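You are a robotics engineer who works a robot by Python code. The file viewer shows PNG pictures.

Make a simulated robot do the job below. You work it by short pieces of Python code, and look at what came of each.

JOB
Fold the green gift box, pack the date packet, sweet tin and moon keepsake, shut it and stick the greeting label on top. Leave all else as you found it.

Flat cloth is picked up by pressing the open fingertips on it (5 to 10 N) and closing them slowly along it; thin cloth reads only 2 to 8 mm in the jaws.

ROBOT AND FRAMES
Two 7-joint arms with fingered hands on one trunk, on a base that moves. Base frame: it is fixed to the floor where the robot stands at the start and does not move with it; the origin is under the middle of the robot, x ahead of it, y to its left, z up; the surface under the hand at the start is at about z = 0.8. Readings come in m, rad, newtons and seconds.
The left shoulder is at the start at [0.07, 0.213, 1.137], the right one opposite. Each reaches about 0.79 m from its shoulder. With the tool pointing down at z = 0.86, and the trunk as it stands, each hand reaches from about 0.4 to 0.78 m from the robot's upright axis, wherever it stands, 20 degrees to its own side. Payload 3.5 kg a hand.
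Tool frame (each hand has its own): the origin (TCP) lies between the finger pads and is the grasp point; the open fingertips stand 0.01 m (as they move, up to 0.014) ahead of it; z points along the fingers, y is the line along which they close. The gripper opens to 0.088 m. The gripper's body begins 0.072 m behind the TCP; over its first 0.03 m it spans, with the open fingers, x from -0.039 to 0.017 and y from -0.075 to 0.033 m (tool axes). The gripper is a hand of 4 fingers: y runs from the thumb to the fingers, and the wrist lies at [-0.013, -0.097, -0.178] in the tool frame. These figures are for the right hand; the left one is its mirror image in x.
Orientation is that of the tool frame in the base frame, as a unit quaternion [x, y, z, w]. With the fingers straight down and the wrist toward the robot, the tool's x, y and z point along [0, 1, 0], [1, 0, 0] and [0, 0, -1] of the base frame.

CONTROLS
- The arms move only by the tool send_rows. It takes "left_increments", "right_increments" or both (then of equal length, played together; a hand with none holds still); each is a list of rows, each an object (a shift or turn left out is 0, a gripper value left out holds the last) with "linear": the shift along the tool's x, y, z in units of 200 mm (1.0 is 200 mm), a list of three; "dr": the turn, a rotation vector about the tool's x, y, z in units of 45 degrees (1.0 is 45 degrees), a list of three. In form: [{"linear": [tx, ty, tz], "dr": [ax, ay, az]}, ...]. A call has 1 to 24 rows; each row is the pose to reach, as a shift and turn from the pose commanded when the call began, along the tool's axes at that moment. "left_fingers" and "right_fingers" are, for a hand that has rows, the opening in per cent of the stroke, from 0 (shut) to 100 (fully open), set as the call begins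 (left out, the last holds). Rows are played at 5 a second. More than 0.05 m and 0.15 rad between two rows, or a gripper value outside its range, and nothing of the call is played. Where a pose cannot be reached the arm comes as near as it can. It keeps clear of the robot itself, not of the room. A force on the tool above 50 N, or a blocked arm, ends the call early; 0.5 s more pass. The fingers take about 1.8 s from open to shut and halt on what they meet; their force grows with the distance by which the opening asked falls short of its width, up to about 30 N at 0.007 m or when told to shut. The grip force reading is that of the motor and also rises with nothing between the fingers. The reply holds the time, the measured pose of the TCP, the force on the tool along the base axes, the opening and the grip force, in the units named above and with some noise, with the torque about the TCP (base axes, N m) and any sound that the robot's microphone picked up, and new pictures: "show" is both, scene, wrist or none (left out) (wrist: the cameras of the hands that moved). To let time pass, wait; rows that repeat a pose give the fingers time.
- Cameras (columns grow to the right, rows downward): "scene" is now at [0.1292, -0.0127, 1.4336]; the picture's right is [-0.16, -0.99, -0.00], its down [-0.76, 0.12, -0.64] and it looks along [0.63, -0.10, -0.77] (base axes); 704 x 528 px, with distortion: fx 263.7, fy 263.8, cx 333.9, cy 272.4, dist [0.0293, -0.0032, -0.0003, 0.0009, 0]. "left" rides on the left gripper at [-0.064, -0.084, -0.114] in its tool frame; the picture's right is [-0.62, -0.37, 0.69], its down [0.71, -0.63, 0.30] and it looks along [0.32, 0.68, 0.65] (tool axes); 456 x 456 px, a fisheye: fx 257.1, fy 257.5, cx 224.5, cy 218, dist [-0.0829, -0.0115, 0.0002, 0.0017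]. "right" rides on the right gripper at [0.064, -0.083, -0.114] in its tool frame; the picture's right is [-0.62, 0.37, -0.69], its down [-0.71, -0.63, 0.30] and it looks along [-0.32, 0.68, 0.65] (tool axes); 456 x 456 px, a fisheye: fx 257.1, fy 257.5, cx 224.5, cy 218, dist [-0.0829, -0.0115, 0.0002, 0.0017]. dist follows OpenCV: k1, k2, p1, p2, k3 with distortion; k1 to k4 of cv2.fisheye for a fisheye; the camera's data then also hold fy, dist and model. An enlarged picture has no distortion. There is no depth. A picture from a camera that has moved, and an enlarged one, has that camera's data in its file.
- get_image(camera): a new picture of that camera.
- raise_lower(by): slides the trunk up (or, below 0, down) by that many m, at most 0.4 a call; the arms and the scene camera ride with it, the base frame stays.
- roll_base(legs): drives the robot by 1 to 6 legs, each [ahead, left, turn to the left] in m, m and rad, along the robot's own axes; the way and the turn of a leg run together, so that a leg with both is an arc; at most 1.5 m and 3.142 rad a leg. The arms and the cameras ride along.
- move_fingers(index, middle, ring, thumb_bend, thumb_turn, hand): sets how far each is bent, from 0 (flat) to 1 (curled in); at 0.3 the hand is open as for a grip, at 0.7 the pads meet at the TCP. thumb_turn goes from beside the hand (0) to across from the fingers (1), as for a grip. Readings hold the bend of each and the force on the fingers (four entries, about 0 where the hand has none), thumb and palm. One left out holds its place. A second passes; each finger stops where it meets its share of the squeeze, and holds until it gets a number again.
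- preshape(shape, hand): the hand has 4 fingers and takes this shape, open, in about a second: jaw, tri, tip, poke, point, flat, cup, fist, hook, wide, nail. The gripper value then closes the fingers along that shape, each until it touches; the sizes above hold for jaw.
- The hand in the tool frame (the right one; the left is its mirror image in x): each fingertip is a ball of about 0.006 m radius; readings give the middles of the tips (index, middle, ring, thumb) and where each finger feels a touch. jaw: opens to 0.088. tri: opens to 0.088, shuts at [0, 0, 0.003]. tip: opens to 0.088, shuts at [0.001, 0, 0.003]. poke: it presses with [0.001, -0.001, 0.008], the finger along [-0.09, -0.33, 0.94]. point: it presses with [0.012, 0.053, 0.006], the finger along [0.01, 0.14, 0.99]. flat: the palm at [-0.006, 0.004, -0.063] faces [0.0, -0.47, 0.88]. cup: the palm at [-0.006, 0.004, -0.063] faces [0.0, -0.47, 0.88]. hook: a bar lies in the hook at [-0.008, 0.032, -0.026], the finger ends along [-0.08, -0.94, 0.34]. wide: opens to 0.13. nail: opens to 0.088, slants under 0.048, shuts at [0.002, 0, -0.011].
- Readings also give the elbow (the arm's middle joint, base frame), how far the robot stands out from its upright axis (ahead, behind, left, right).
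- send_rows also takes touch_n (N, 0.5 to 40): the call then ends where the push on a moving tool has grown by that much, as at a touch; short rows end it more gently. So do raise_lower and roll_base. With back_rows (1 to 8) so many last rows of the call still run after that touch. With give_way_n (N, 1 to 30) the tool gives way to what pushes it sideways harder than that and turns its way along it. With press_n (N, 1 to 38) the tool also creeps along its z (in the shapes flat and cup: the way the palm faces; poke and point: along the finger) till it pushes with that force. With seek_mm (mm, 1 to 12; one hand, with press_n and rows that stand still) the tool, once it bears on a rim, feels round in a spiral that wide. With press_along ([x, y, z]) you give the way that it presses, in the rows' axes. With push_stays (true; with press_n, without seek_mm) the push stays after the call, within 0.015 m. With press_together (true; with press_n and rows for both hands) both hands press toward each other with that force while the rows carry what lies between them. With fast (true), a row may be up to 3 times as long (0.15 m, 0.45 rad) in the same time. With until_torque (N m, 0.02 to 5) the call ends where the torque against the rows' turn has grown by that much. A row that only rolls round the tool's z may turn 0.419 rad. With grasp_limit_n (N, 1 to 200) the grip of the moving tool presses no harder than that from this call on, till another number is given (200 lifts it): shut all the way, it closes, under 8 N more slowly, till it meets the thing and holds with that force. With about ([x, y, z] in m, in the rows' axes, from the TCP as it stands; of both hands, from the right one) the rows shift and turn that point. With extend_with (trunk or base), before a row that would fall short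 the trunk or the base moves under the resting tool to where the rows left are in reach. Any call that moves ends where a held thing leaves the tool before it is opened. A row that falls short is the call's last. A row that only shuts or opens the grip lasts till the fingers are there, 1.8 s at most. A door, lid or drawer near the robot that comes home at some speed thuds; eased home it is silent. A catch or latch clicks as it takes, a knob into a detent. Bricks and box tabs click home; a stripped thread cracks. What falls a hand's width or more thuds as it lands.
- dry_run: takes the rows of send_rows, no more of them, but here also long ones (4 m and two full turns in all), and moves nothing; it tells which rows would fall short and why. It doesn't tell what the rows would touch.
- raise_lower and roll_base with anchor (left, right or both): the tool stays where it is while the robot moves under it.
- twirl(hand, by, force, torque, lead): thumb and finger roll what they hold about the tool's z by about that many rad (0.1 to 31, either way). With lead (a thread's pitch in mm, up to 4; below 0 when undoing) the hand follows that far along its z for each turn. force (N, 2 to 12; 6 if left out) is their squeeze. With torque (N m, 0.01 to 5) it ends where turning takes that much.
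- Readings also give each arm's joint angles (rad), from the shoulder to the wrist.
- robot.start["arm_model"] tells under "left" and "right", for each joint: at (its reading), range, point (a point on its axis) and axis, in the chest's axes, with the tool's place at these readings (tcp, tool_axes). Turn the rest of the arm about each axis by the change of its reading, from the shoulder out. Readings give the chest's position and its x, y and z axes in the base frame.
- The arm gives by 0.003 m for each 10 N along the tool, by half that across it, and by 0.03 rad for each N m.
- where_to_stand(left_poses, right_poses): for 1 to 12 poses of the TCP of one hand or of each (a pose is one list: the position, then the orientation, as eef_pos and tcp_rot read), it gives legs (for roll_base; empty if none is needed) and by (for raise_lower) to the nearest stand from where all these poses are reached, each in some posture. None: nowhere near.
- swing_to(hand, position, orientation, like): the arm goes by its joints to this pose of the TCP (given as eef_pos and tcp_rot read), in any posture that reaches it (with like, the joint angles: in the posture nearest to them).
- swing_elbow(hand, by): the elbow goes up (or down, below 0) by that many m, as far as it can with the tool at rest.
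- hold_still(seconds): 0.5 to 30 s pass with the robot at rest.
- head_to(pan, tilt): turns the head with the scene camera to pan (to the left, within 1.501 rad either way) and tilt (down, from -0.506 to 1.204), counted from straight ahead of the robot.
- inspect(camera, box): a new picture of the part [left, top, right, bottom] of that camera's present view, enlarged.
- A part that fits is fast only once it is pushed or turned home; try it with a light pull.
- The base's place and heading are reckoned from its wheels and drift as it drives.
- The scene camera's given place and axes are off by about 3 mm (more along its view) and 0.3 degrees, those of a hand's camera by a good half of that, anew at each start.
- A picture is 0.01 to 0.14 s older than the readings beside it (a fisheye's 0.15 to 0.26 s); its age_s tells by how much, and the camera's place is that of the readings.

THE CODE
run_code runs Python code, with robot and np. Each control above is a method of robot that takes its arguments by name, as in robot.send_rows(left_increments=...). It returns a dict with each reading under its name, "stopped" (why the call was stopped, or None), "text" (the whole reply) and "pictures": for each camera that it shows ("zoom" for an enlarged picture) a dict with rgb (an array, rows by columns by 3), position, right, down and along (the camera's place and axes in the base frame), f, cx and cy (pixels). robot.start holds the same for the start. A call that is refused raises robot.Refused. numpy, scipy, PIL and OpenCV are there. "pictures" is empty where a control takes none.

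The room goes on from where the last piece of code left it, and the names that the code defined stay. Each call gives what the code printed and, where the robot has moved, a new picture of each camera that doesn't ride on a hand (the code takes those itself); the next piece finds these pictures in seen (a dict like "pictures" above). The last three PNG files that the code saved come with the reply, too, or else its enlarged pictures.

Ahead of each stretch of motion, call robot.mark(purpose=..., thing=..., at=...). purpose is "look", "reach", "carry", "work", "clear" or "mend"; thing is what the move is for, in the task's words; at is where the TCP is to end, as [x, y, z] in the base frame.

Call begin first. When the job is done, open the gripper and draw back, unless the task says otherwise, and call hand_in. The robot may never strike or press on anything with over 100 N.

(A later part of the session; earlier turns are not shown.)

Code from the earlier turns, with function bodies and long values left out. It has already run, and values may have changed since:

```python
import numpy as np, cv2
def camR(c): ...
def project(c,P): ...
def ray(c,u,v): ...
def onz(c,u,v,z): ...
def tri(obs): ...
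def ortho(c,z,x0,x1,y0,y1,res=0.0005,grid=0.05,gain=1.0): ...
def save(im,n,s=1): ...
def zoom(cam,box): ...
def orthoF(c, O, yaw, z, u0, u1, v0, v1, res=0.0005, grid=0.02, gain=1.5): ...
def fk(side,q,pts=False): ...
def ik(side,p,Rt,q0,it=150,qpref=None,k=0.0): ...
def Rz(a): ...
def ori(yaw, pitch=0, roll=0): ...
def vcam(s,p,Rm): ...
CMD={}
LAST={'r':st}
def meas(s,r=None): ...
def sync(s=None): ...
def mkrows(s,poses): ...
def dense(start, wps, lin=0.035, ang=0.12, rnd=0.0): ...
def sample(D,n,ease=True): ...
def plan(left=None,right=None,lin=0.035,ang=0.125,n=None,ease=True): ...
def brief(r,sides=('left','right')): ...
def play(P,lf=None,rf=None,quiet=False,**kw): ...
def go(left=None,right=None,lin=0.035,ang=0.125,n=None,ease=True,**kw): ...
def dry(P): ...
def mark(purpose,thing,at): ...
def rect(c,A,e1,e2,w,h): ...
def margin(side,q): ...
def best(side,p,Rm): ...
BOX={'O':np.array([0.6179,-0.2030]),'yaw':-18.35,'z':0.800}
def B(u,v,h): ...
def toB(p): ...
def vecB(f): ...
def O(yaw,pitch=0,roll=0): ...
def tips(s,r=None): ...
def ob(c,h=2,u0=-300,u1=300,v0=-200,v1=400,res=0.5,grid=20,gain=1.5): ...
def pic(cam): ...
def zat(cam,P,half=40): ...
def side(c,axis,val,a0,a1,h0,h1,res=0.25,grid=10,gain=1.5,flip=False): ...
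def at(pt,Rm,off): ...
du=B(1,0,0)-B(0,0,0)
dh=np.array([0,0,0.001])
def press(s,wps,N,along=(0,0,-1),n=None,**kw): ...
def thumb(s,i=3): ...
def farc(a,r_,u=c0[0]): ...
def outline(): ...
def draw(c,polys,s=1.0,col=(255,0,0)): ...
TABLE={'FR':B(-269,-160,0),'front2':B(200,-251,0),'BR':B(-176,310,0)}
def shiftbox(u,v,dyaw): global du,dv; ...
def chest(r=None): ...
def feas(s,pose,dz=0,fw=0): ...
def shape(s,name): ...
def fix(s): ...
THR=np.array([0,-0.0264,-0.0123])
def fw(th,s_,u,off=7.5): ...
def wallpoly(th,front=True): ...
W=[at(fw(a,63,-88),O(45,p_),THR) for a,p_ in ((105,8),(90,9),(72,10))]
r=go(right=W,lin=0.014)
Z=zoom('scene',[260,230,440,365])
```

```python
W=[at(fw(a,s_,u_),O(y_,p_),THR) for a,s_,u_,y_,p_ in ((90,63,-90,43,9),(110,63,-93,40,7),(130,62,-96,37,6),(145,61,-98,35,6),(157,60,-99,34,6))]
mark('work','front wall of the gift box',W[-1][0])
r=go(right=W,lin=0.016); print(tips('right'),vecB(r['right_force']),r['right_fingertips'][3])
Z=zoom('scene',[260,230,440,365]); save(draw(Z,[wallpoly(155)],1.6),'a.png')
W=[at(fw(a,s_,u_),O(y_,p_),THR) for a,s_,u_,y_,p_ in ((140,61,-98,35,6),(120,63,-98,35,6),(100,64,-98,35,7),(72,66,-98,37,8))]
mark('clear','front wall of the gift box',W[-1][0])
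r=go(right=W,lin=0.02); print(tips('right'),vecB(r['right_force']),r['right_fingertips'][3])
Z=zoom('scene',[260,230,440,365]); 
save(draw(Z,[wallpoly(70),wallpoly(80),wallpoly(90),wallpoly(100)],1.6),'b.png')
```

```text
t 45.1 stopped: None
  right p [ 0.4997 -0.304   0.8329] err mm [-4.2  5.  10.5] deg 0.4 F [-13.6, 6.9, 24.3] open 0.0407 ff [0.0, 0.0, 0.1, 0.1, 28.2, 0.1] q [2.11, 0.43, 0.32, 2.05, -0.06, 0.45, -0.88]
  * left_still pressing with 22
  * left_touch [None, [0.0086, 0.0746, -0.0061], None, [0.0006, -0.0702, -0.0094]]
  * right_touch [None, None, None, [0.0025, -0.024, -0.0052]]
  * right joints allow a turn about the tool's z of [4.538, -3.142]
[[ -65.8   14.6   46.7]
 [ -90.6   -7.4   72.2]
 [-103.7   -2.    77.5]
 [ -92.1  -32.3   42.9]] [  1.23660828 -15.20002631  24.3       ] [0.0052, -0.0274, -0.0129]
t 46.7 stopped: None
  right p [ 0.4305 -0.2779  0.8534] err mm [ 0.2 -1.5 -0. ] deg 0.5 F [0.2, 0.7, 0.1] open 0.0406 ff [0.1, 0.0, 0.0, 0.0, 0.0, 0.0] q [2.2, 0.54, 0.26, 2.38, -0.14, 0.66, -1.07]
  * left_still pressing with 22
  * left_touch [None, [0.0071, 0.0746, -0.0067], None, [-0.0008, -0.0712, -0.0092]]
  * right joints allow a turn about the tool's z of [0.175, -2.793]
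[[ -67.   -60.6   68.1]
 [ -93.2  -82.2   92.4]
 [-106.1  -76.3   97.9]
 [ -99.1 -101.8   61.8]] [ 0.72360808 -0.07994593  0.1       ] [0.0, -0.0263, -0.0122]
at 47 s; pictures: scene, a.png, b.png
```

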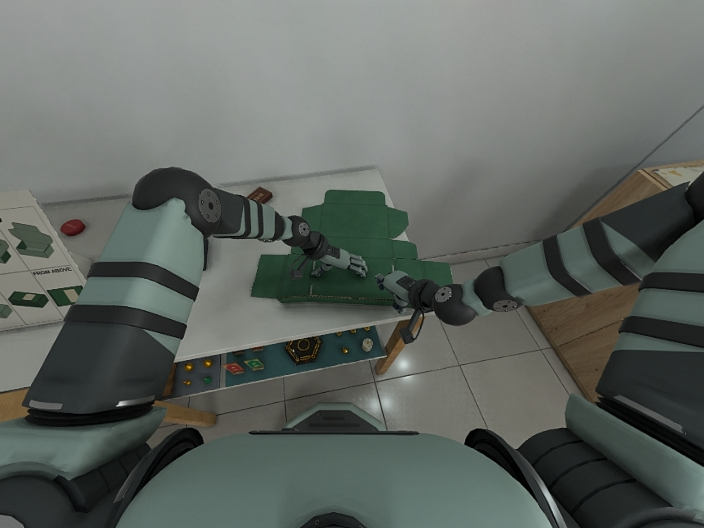

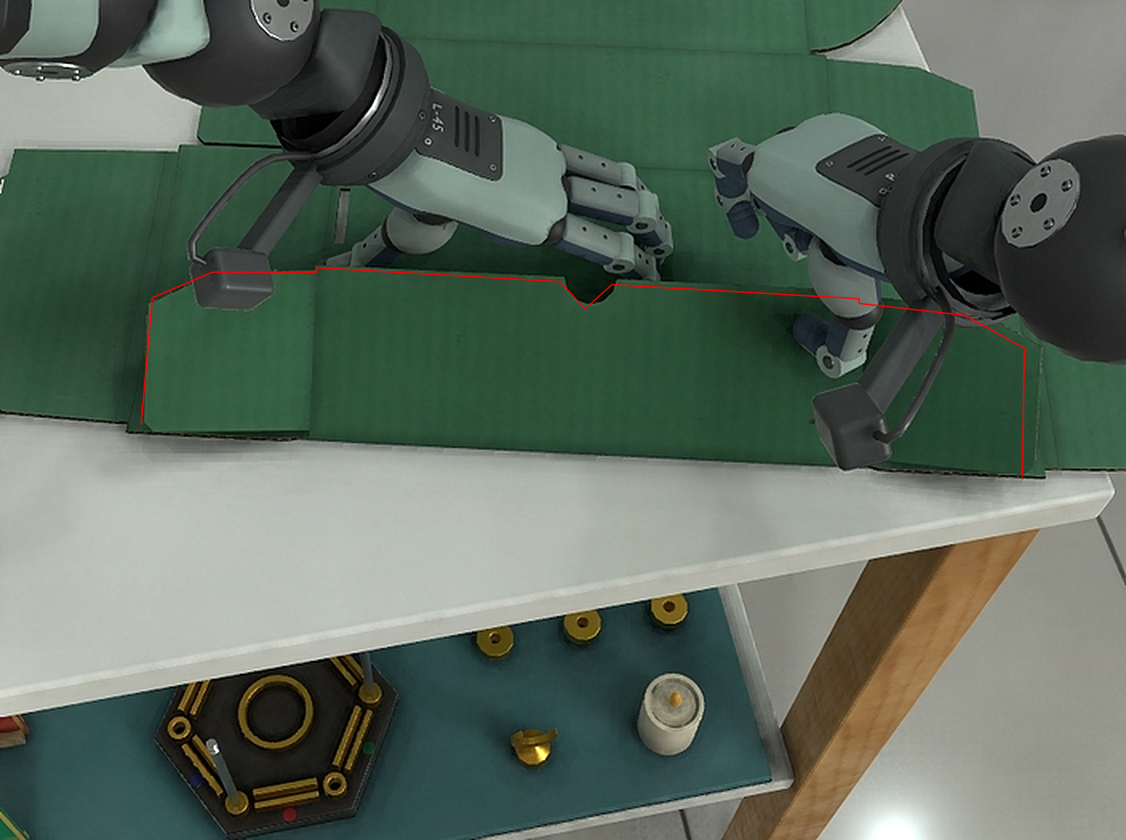

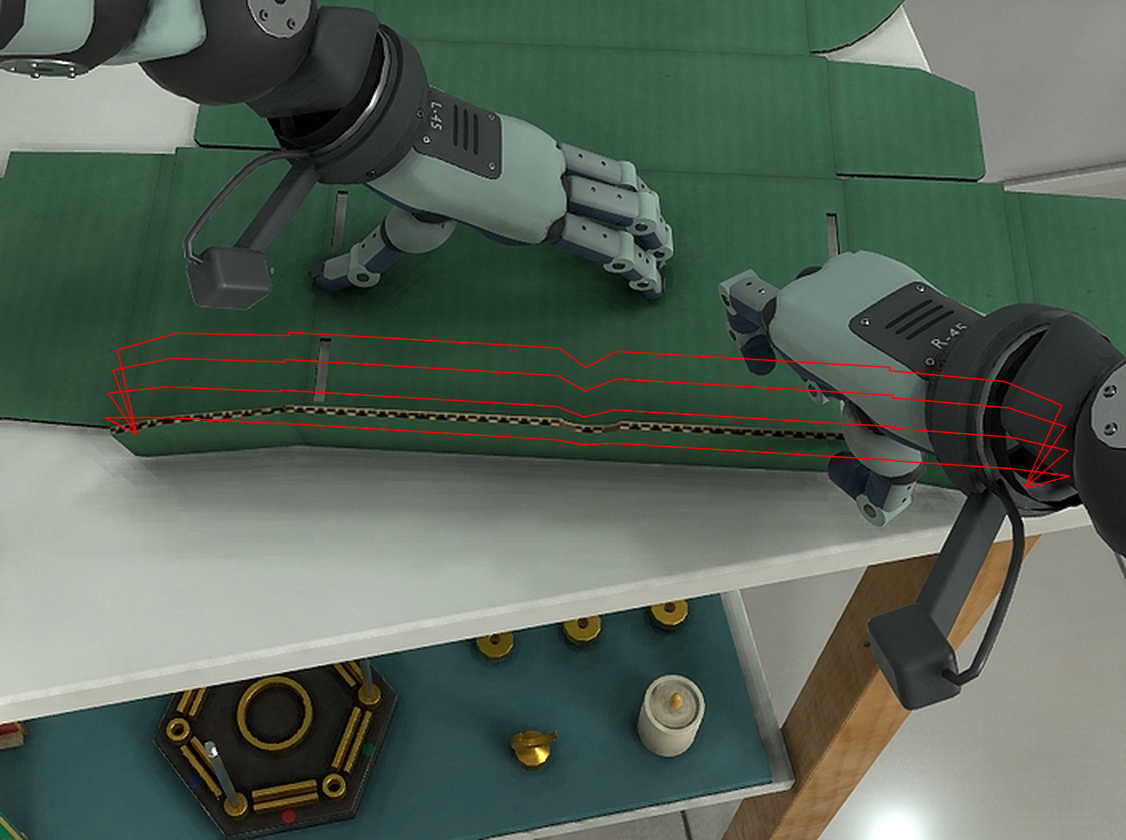

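```python
HK=np.array([0.005,0.02,-0.01])
def lidpt(th,ph,s_,u,off=0):
    t=np.radians(th); t2=np.radians(th+ph)
    return B(u,75+73*np.cos(t)+(s_-73)*np.cos(t2)+off*np.sin(t2),1.5+73*np.sin(t)+(s_-73)*np.sin(t2)-off*np.cos(t2))
for fw_,dz in ((0,-0.1),(0.04,-0.08),(0.07,0),(0.07,-0.08)):
    print(fw_,dz)
    for th_,ph in ((0,0),(45,12),(90,12),(140,12)):
        print('   ',th_,feas('right',at(lidpt(th_,ph,185,-145,8),O(20,0),HK),dz,fw_))
    print('   Lhold',feas('left',(B(158,-48,0),O(-90)),dz,fw_),' Rear',feas('right',(B(-150,-70,45),O(60)),dz,fw_),' Rwall',feas('right',(B(-240,0,0),O(90,25)),dz,fw_))
```

```text
0 -0.1
    0 (0.6, [1.74, 0.2, 0.39, 0.64, 0.12, -0.52, -0.63], [-218.0, -122.0, 259.0])
    45 (0.78, [2.18, 0.45, 0.76, 1.18, 0.65, -0.38, -0.91], [-284.0, -173.0, 378.0])
    90 (0.47, [2.44, 0.8, 0.99, 1.83, 1.0, -0.15, -0.78], [-372.0, -248.0, 398.0])
    140 None
   Lhold (0.74, [1.98, 0.68, 0.92, 1.77, 0.51, -0.55, -1.92], [419.0, -225.0, 319.0])  Rear (0.31, [2.06, 1.21, 1.16, 2.2, 0.86, -0.14, -1.49], [-447.0, -279.0, 288.0])  Rwall (0.87, [1.96, 0.95, 0.33, 1.32, -0.6, -1.13, -1.62], [-411.0, -224.0, 279.0])
0.04 -0.08
    0 (0.86, [1.71, 0.46, 0.99, 0.96, 0.57, -0.17, -1.13], [-277.0, -94.0, 279.0])
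    45 (0.74, [2.23, 0.59, 0.8, 1.45, 0.69, -0.22, -0.89], [-319.0, -151.0, 398.0])
    90 (0.41, [2.45, 0.91, 1.04, 2.04, 1.05, -0.07, -0.71], [-394.0, -222.0, 403.0])
    140 None
   Lhold (0.58, [1.94, 0.77, 0.95, 1.94, 0.54, -0.41, -1.93], [441.0, -198.0, 324.0])  Rear (0.16, [2.01, 1.31, 1.17, 2.36, 0.87, -0.05, -1.48], [-458.0, -262.0, 290.0])  Rwall (0.9, [2.07, 1.01, 0.19, 1.5, -0.49, -1.06, -1.8], [-423.0, -205.0, 310.0])
0.07 0
    0 (0.92, [1.56, 0.52, 0.99, 1.06, 0.44, -0.02, -1.15], [-292.0, -70.0, 319.0])
    45 (0.84, [2.12, 0.68, 0.78, 1.64, 0.6, 0.01, -0.88], [-341.0, -119.0, 446.0])
    90 (0.28, [2.22, 1.03, 1.11, 2.23, 1.05, 0.19, -0.69], [-415.0, -185.0, 431.0])
    140 None
   Lhold (0.55, [1.77, 0.75, 0.84, 1.96, 0.4, -0.24, -2.03], [441.0, -157.0, 365.0])  Rear (0.13, [1.78, 1.36, 1.04, 2.38, 0.66, 0.16, -1.69], [-462.0, -241.0, 340.0])  Rwall (0.95, [1.79, 1.02, 0.28, 1.45, -0.52, -0.99, -1.95], [-421.0, -167.0, 344.0])
0.07 -0.08
    0 (0.88, [1.88, 0.48, 0.68, 1.23, 0.37, -0.12, -0.89], [-287.0, -75.0, 318.0])
    45 (0.7, [2.27, 0.68, 0.84, 1.61, 0.75, -0.14, -0.87], [-339.0, -137.0, 399.0])
    90 (0.35, [2.48, 0.97, 1.08, 2.16, 1.12, -0.06, -0.64], [-405.0, -205.0, 396.0])
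    140 None
   Lhold (0.45, [1.93, 0.84, 0.99, 2.06, 0.59, -0.33, -1.92], [458.0, -181.0, 317.0])  Rear (0.04, [2.29, 1.37, 0.89, 2.47, 0.84, -0.03, -1.44], [-463.0, -254.0, 297.0])  Rwall (0.78, [2.19, 0.98, -0.04, 1.61, -0.64, -0.99, -1.79], [-419.0, -180.0, 329.0])
at 47 s; pictures: none, as the robot has not moved
```

```python
DZ=0.09
fix('right'); CMD['left']=(meas('left')[0]-dh*5,O(-87))
PRh=at(B(-155,292,30+90),O(18,0),HK); PLh=(B(158,-48,10+90),O(-90))
P=plan(left=[(CMD['left'][0]+dh*35+du*8,O(-87)),PLh],right=[(CMD['right'][0]+dh*40,O(35,6)),PRh]); print(len(P['left'])); d=dry(P)
if 'every row' in d['text']:
    mark('reach','lid flap and back wall of the gift box',PRh[0])
    r=play(P); shape('right','hook'); print(tips('right'),LAST['r']['right_bend'])
    save(pic('right'),'a.png',2); save(pic('left'),'b.png',2)
```

```text
13
right hand would fall short: row 13 (row 13: the arm is stretched; short by 0.011 m and 0.0 rad; no clear posture reaches the last pose from here; it does with the base 0.1 m ahead and 0.0 to the left; it does with the tool turned by [-0.035, -0.524, 0.0] rad about the base axes; with extend_with the robot looks for a place from which the rows are in reach)
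left fingertips at the last pose, as now bent (base frame): [[0.517, -0.128, 0.905], [0.53, -0.134, 0.904], [0.543, -0.139, 0.908], [0.574, 0.001, 0.906]]
right fingertips at the last pose, as now bent (base frame): [[0.752, -0.489, 0.921], [0.722, -0.495, 0.95], [0.718, -0.509, 0.956], [0.7, -0.486, 0.922]]
at 47 s; pictures: scene
```

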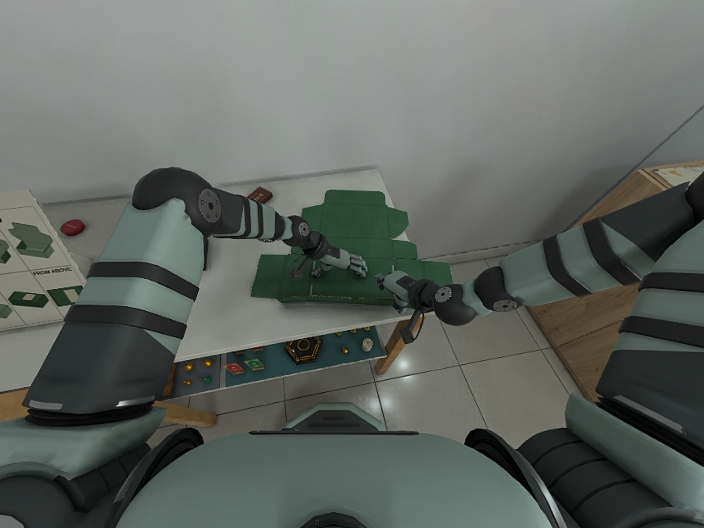

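```python
hd=chest()[1][:,0]*np.array([1,1,0])
PRh=at(B(-155,285,40)-hd*0.07,O(18,0),HK); PLh=(B(158,-48,12),O(-90))
P=plan(left=[(CMD['left'][0]+dh*22+du*6,O(-87)),(B(140,-40,22),O(-90)),PLh],right=[(CMD['right'][0]+dh*40,O(35,6)),(B(-130,20,90),O(28,3)),PRh]); print(len(P['left'])); d=dry(P)
if 'every row' in d['text']:
    mark('reach','lid flap and back wall of the gift box',PRh[0]+hd*0.07)
    r=play(P); shape('right','hook')
    r=robot.roll_base(legs=[[0.07,0,0]],anchor='left'); LAST['r']=r; brief(r); print(r['robot x, y, heading'])
    print(tips('right'),r['right_bend'],tips('left'))
    save(pic('right'),'a.png',2); save(pic('left'),'b.png',2)
    Z=zoom('scene',[245,205,505,400]); save(draw(Z,[wallpoly(75),[B(a,b,2.5) for a,b in outline()]],1.6),'c.png')
```

```text
12
every row is in reach
left fingertips at the last pose, as now bent (base frame): [[0.517, -0.127, 0.817], [0.53, -0.134, 0.816], [0.543, -0.139, 0.82], [0.574, 0.002, 0.818]]
right fingertips at the last pose, as now bent (base frame): [[0.679, -0.464, 0.841], [0.65, -0.47, 0.87], [0.645, -0.484, 0.876], [0.627, -0.461, 0.842]]
t 50.2 stopped: None
  left p [ 0.5485 -0.0639  0.8046] err mm [-2.3  3.3 -7.4] deg 0.2 F [0.1, 0.0, -0.4] open 0.1298 ff [0.1, 0.0, 0.0, 0.1, 0.1, 0.1] q [2.01, 0.12, -0.01, 1.68, -0.64, -0.38, -1.52]
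  right p [ 0.6523 -0.4632  0.8297] err mm [-1.5  1.1 -0.3] deg 0.3 F [-0.5, 0.1, -0.1] open 0.0406 ff [0.0, 0.0, 0.0, 0.2, 0.1, 0.1] q [1.84, 0.3, 0.32, 1.08, 0.06, -0.19, -0.6]
  * left joints allow a turn about the tool's z of [1.92, -5.411]
  * right joints allow a turn about the tool's z of [1.222, -0.698]
right hook [[0.0067, 0.0284, -0.0142], [-0.009, 0.0317, -0.008], [-0.0244, 0.0285, -0.0124], [0.0405, 0.0417, -0.0351]] 0.0401
t 54.3 stopped: None
  left p [ 0.5474 -0.0658  0.8048] err mm [-3.4  1.4 -7.2] deg 0.2 F [-0.3, -0.9, -0.3] open 0.1298 ff [0.1, 0.1, 0.1, 0.0, 0.1, 0.1] q [2.09, 0.1, -0.06, 1.99, -0.65, -0.19, -1.65]
  right p [ 0.7187 -0.4863  0.8295] err mm [ 64.9 -22.   -0.5] deg 0.3 F [-0.4, 0.3, -0.1] open 0.04 ff [0.1, 0.0, 0.2, 0.0, 0.1, 0.1] q [1.84, 0.3, 0.32, 1.08, 0.06, -0.19, -0.6]
[0.1446, -0.0489, -0.325]
[[-151.4  290.6   43.7]
 [-165.6  298.2   38.8]
 [-181.3  298.1   42.7]
 [-115.   293.1   64.8]] [0.6, 0.53, 0.58, 0.76, 0.13] [[ 88.6 -57.6  16.7]
 [ 87.1 -43.4  15.2]
 [ 87.6 -29.5  19.5]
 [228.7 -51.5  17.9]]
at 54 s; pictures: scene, a.png, b.png, c.png
```

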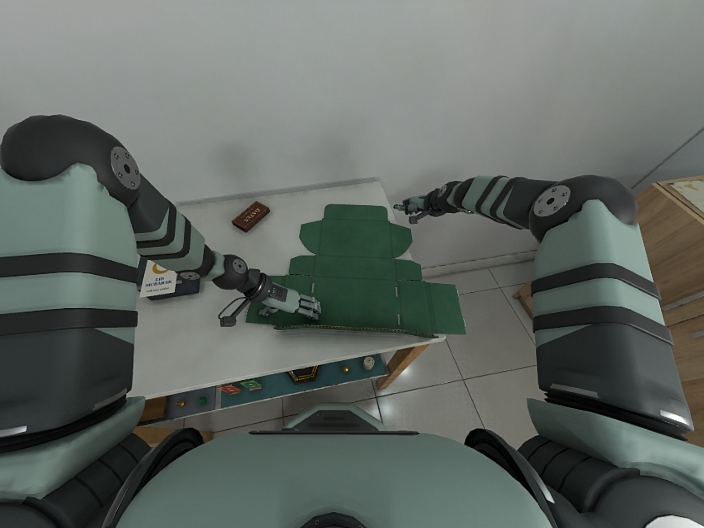

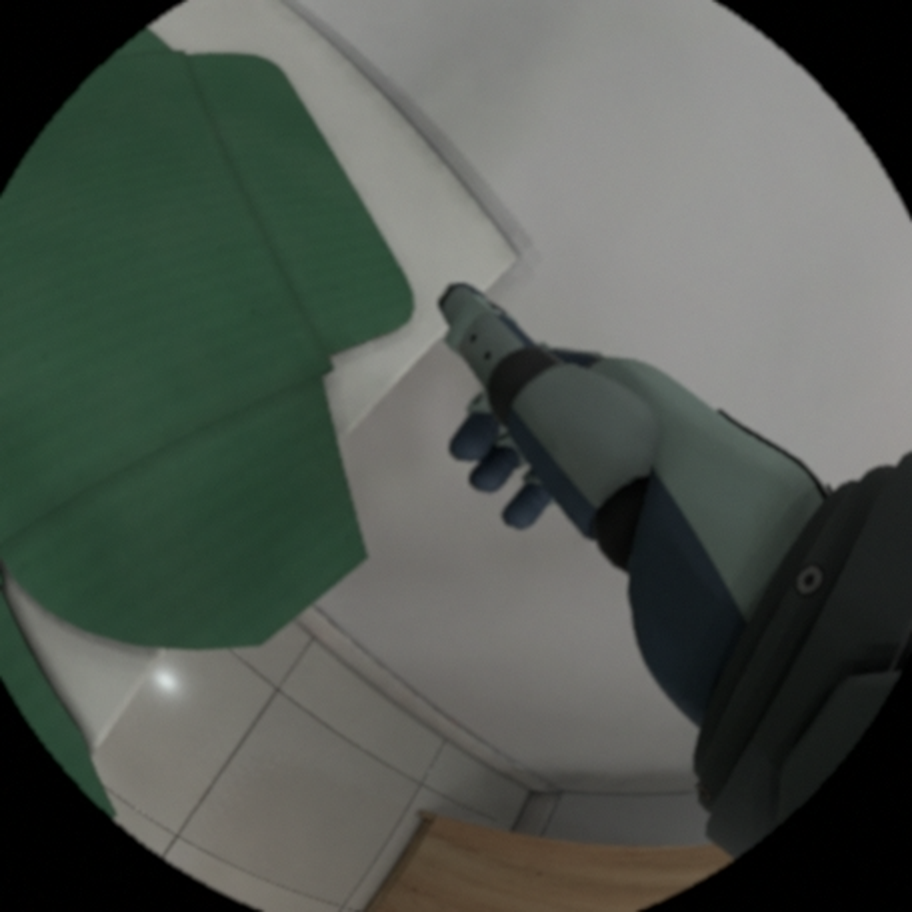

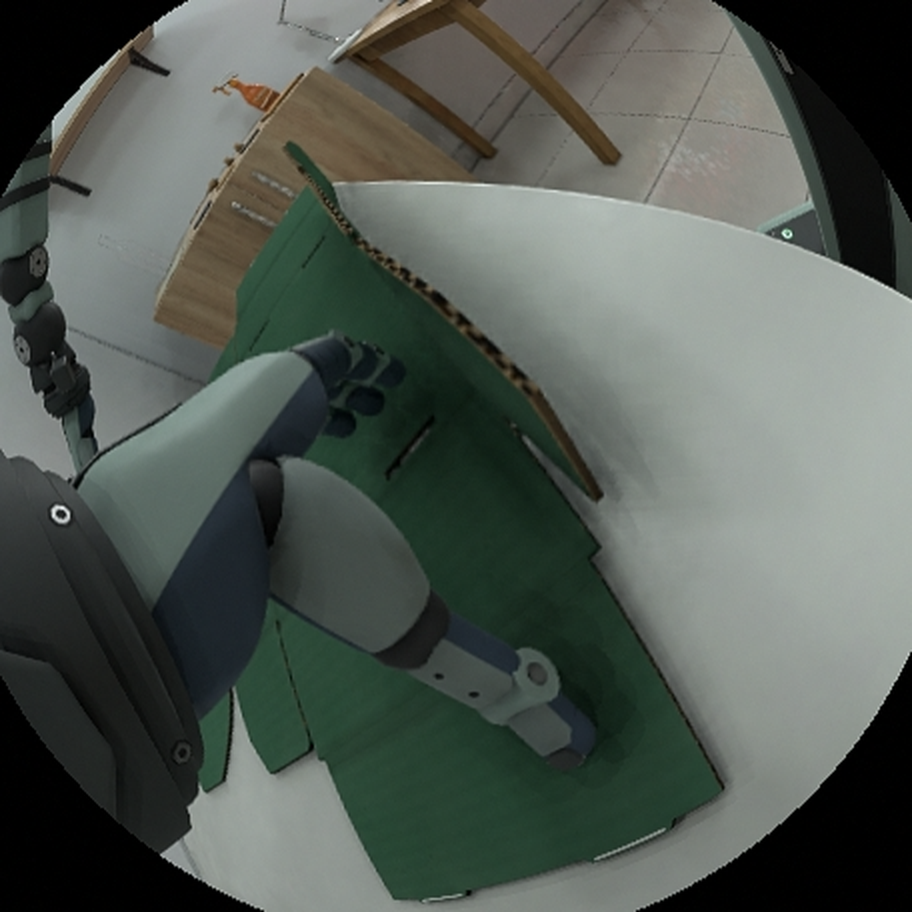

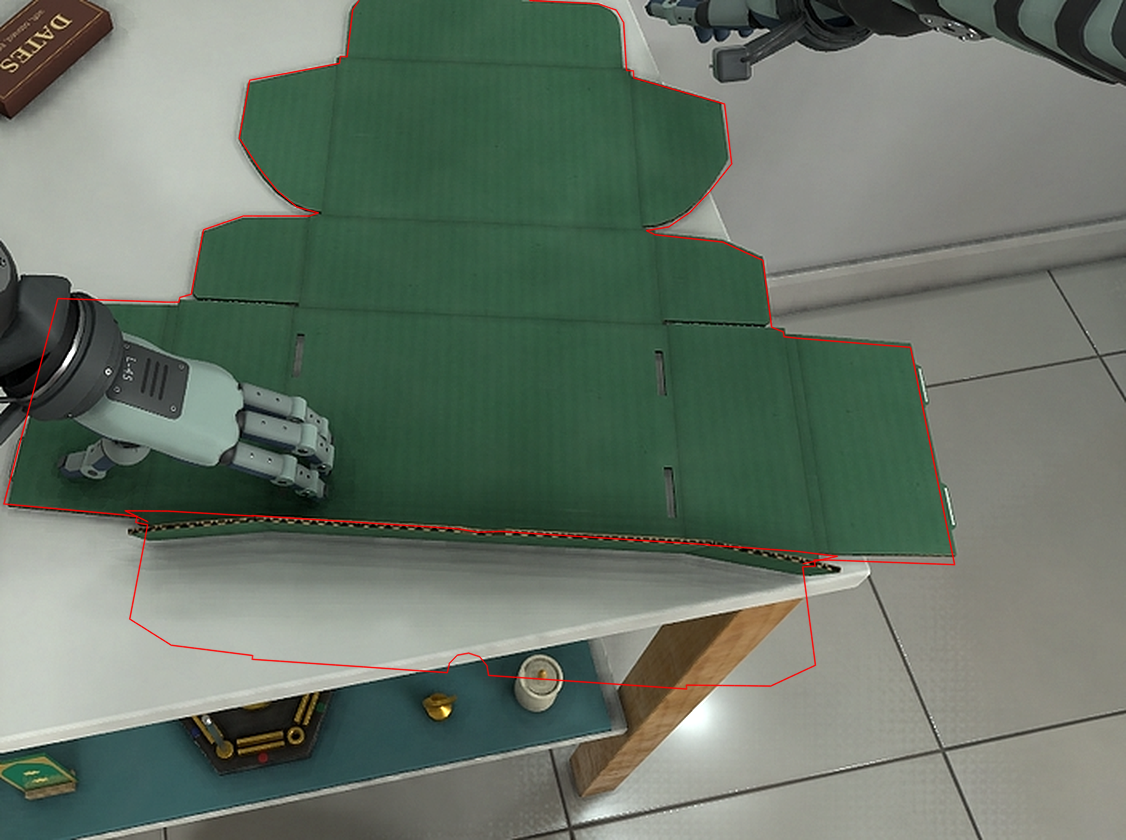

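```python
def fitbox(c,obs,s=1.0,apply=True):
    # obs: (px,py,u,v,h)
    A=np.array([toB(onz(c,(x+0.5)/s-0.5,(y+0.5)/s-0.5,BOX['z']+h/1000))[:2] for x,y,u,v,h in obs]); M=np.array([[u,v] for x,y,u,v,h in obs],float)
    a=A-A.mean(0); m=M-M.mean(0); ang=np.arctan2((m[:,1]*a[:,0]-m[:,0]*a[:,1]).sum(),(m*a).sum())
    Rm=np.array([[np.cos(ang),np.sin(ang)],[-np.sin(ang),np.cos(ang)]]); t=A.mean(0)-Rm@M.mean(0)
    print('shift',t.round(1),'turn',round(np.degrees(ang),2),'res',(A-(M@Rm.T+t)).round(1).tolist())
    if apply: shiftbox(t[0],t[1],np.degrees(ang))
fitbox(Z,[(299,355,112.3,39,2.5),(660,373,-112.3,39,2.5),(670,492,-112.3,-39,2.5),(249,79,172,265,2.5),(723,103,-172,265,2.5),(8,504,270,-70,2.5)],1.6)
sync(); CMD['left']=(CMD['left'][0],O(-90))
CMD['left']=meas('left')
mark('work','hold the box base down',B(158,-48,-1))
r=press('left',[(B(158,-47,0),O(-90))],28,n=6,push_stays=True); print(tips('left'))
mark('reach','lid flap of the gift box',B(-150,245,-22))
r=robot.move_fingers(hand='right',thumb_turn=1.0,thumb_bend=0.1); LAST['r']=r; print(r['right_fingertips'],r['right_bend'],tips('right'))
print({k:toB(v).round() for k,v in TABLE.items()})
save(zat('left',thumb('right',0),45),'a.png',2); save(pic('right'),'b.png',2)
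```

```text
shift [-1.4  0.9] turn 0.31 res [[-0.5, -0.5], [0.6, 0.5], [-0.1, 0.2], [0.2, 0.8], [0.7, -1.4], [-0.9, 0.4]]
{'O': array([ 0.53570221, -0.23323618]), 'yaw': np.float64(-21.942614039353074), 'z': 0.8}
t 56.0 stopped: None
  left p [ 0.5521 -0.0674  0.794 ] err mm [ 1.   1.7 -6. ] deg 1.3 F [-1.6, 9.1, 31.9] open 0.1304 ff [0.7, 16.9, 0.0, 0.0, 14.0, 0.0] q [2.04, 0.11, -0.05, 1.93, -0.66, -0.19, -1.66]
  * left_still pressing with 28
  * left_touch [[-0.0052, 0.0708, -0.0086], [0.0069, 0.0774, -0.0082], None, [-0.0018, -0.0719, -0.0099]]
  * left joints allow a turn about the tool's z of [1.571, -1.222]
[[ 89.4 -52.9   8.6]
 [ 87.  -39.4   8.5]
 [ 89.7 -25.2  10.5]
 [232.3 -48.3   6.7]]
[[0.0066, 0.028, -0.0141], [-0.0093, 0.0308, -0.0092], [-0.0241, 0.0258, -0.0132], [0.0268, -0.0649, -0.0081]] [0.6, 0.53, 0.58, 0.0, 0.8] [[-150.3  288.8   41.9]
 [-164.5  296.4   37. ]
 [-180.2  296.1   41. ]
 [-159.4  194.2   35.6]]
{'FR': array([-220.,  -78.,    0.]), 'front2': array([ 243., -198.,    0.]), 'BR': array([-97., 385.,   0.])}
at 58 s; pictures: scene, a.png, b.png
```

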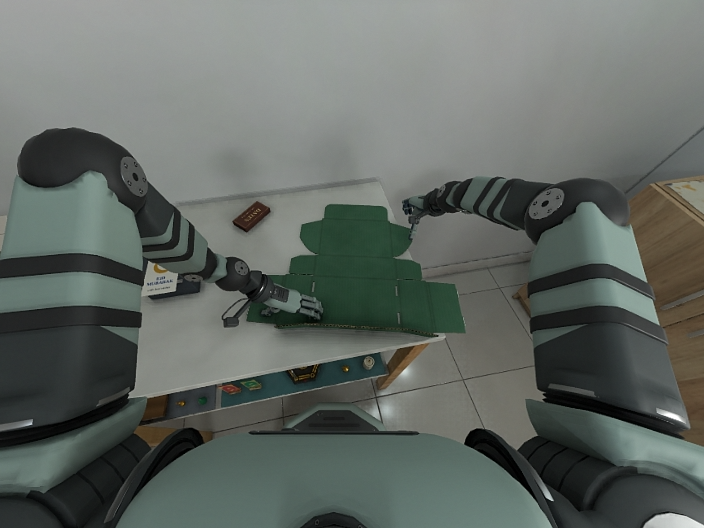

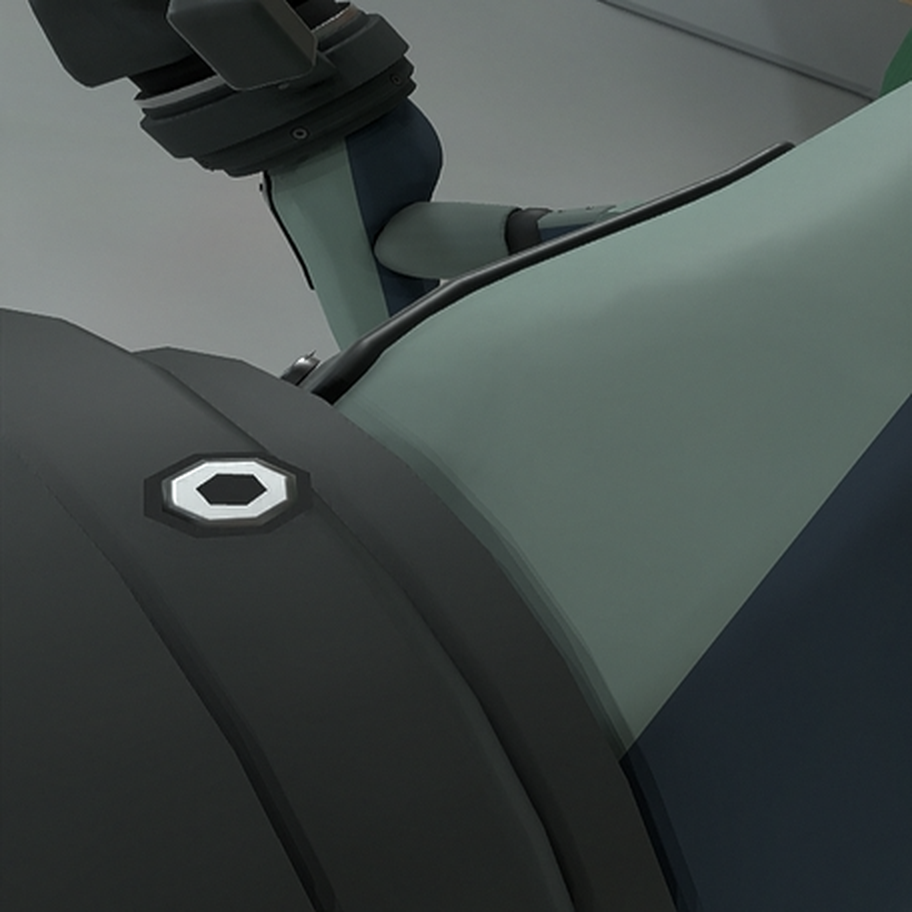

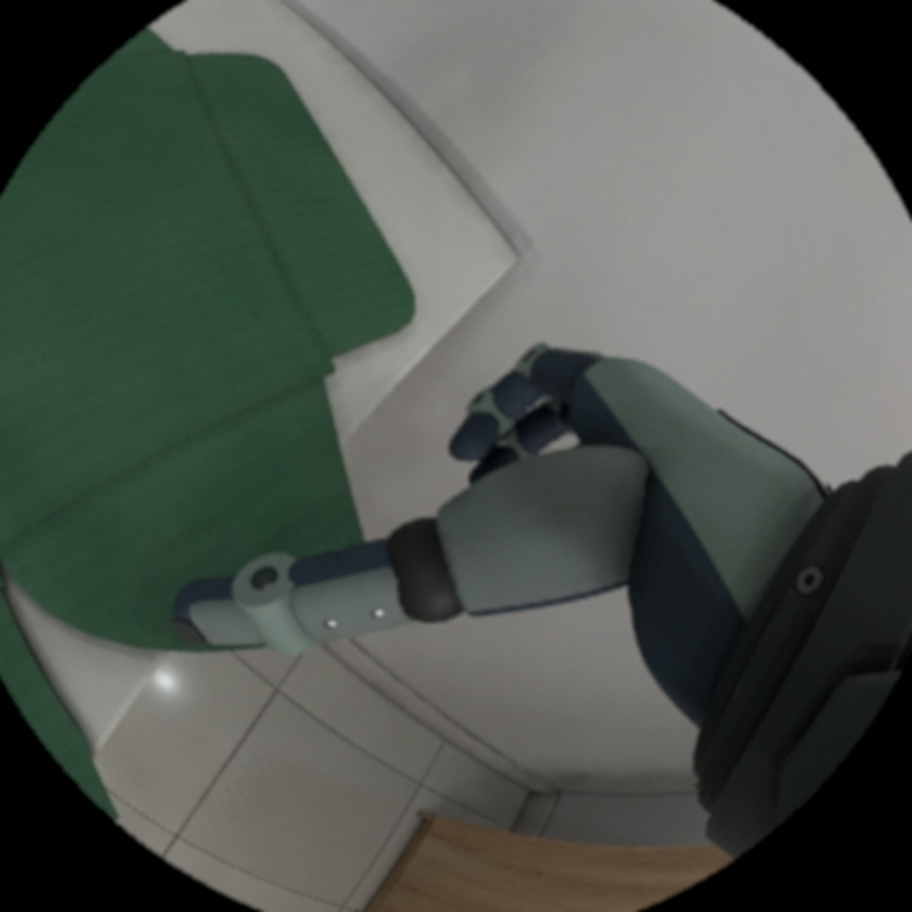

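```python
IX=np.array([0.0066,0.028,-0.0141])
r=go(right=[at(B(-147,288,16),O(18,0),IX)],lin=0.012); print(r['right_fingertips'],r['right_bend'],tips('right'))
save(pic('right'),'b.png',2)
Z=zat('right',B(-140,275,0),70); save(ob(Z,h=2,u0=-220,u1=-80,v0=200,v1=340,res=0.2,grid=10),'a.png')
```

```text
t 59.3 stopped: None
  right p [ 0.7209 -0.4811  0.8018] err mm [ 1.4  0.8 -0.1] deg 0.3 F [-0.1, -1.0, -0.4] open 0.0758 ff [0.0, 0.0, 0.0, 0.0, 0.0, 0.1] q [1.74, 0.28, 0.33, 0.99, 0.04, -0.18, -0.59]
  * left_still pressing with 28
  * left_touch [None, [0.0067, 0.0763, -0.0072], None, [0.0004, -0.0718, -0.0097]]
  * right joints allow a turn about the tool's z of [1.047, -0.524]
[[0.0066, 0.028, -0.0141], [-0.0093, 0.0308, -0.0092], [-0.0241, 0.0258, -0.0132], [0.0012, -0.0628, -0.004]] [0.6, 0.53, 0.58, 0.09, 0.95] [[-145.9  289.    16. ]
 [-160.2  296.5   11.1]
 [-175.8  296.3   15.1]
 [-178.8  204.2    5.5]]
at 59 s; pictures: scene, b.png, a.png
```

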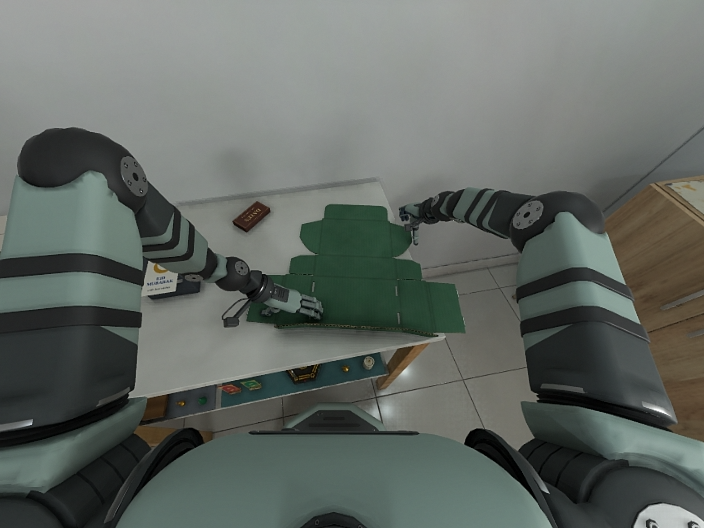

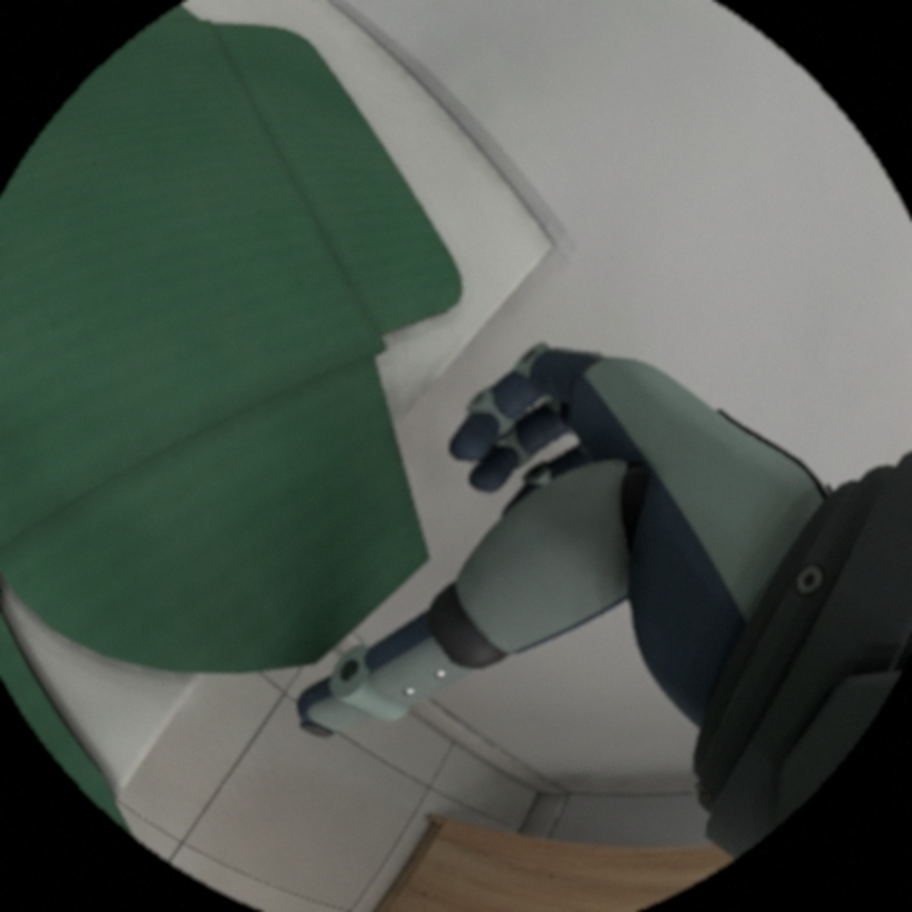

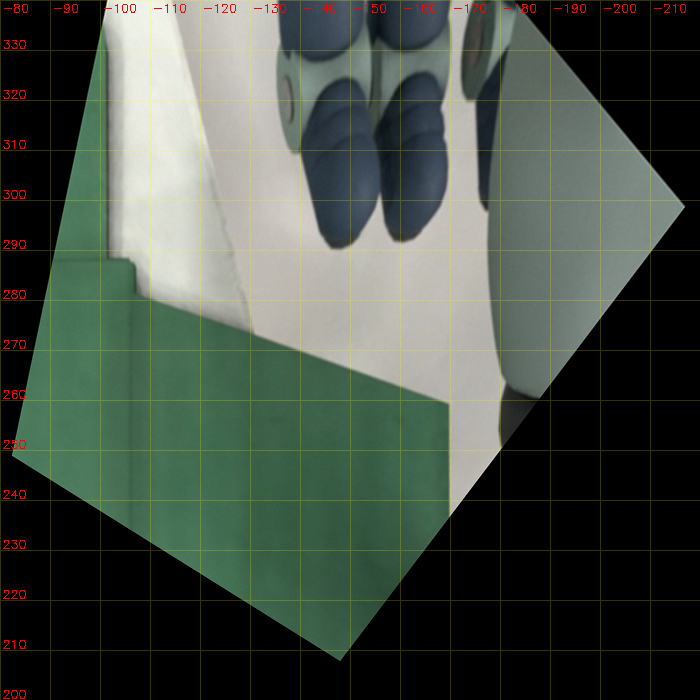

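```python
def bk(al,r_,u=-145): 
    t=np.radians(al); return B(u,73+r_*np.cos(t),1.5+r_*np.sin(t))
W0=[at(B(-147,283,-5),O(18,0),IX),at(B(-147,276,-9),O(18,0),IX),at(B(-146,263,-9),O(18,0),IX)]
W1=[at(bk(a,r_),O(y_,0),IX) for a,r_,y_ in ((0,189,18),(10,188,18),(20,186,18),(30,184,18),(40,183,18),(50,182,19),(60,182,20))]
W2=[at(bk(a,r_),O(y_,p_),IX) for a,r_,y_,p_ in ((70,182,22,0),(80,182,24,0),(90,182,27,0),(100,182,30,0),(110,182,33,0),(120,182,36,0),(130,181,40,0),(140,180,44,0),(150,179,48,0))]
d=dry(plan(right=W0+W1+W2))
```

```text
right hand would fall short: row 15, 16, 17 (row 15: joint 4 at its end (1 is at the shoulder); short by 0.035 m and 0.07 rad; the last pose is in reach with the trunk moved by 0.05 m; with extend_with the robot looks for a place from which the rows are in reach)
right fingertips at the last pose, as now bent (base frame): [[0.406, -0.335, 0.89], [0.415, -0.348, 0.885], [0.417, -0.364, 0.889], [0.326, -0.381, 0.88]]
at 59 s; pictures: scene
```

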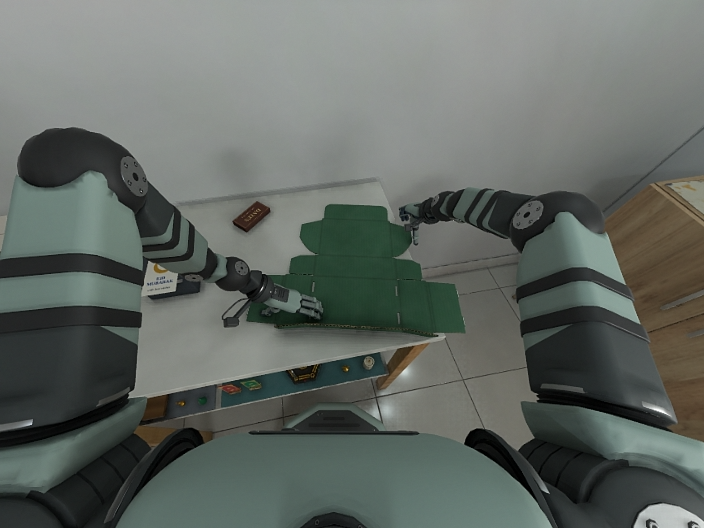

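```python
W2=[at(bk(a,r_,u_),O(y_,p_),IX) for a,r_,u_,y_,p_ in ((70,182,-145,22,0),(80,182,-145,26,0),(90,182,-145,32,0),(100,182,-146,40,0),(110,181,-147,50,0),(120,180,-148,60,0),(130,179,-149,68,0),(140,178,-150,73,0),(150,177,-150,75,0))]
d=dry(plan(right=W0+W1+W2))
if 'every row' in d['text']:
    r=go(right=W0,lin=0.009); print(tips('right'))
    mark('work','back wall of the gift box',W1[-1][0])
    r=go(right=W1[:4],lin=0.016); print(tips('right'),vecB(r['right_force']))
    save(pic('right'),'b.png',2); save(pic('left'),'a.png',2)
```

```text
every row is in reach
right fingertips at the last pose, as now bent (base frame): [[0.405, -0.341, 0.889], [0.42, -0.348, 0.884], [0.429, -0.361, 0.888], [0.355, -0.417, 0.879]]
t 60.9 stopped: None
  right p [ 0.6973 -0.4715  0.7774] err mm [0.6 0.1 0.5] deg 0.4 F [1.8, -1.3, 0.0] open 0.0754 ff [2.1, 0.1, 0.1, 0.0, 0.1, 0.0] q [1.74, 0.3, 0.31, 1.11, 0.02, -0.07, -0.6]
  * left_still pressing with 28
  * left_touch [None, [0.0078, 0.0749, -0.0061], None, [0.0004, -0.0721, -0.0098]]
  * right_touch [[0.0107, 0.039, -0.0231], None, None, None]
  * right joints allow a turn about the tool's z of [1.222, -0.698]
[[-145.1  264.4   -8.4]
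 [-160.2  271.1  -13.3]
 [-175.8  270.8   -9.3]
 [-178.8  180.4  -20. ]]
t 63.1 stopped: None
  right p [ 0.67   -0.4597  0.8796] err mm [ 1.4 -0.5  0.2] deg 0.5 F [2.3, -2.3, -1.4] open 0.0778 ff [3.6, 0.0, 0.0, 0.0, 0.0, 0.0] q [2.12, 0.36, 0.28, 1.48, 0.1, -0.05, -0.57]
  * left_still pressing with 28
  * left_touch [None, [0.0072, 0.0748, -0.0064], None, [-0.0005, -0.0714, -0.01]]
  * right_touch [[0.0102, 0.0406, -0.0243], None, None, None]
  * right joints allow a turn about the tool's z of [1.571, -1.396]
[[-145.2  234.6   93.2]
 [-159.4  241.3   89. ]
 [-175.   241.    92.9]
 [-178.   149.7   84.2]] [-1.27392589  2.9928436  -1.4       ]
at 63 s; pictures: scene, b.png, a.png
```

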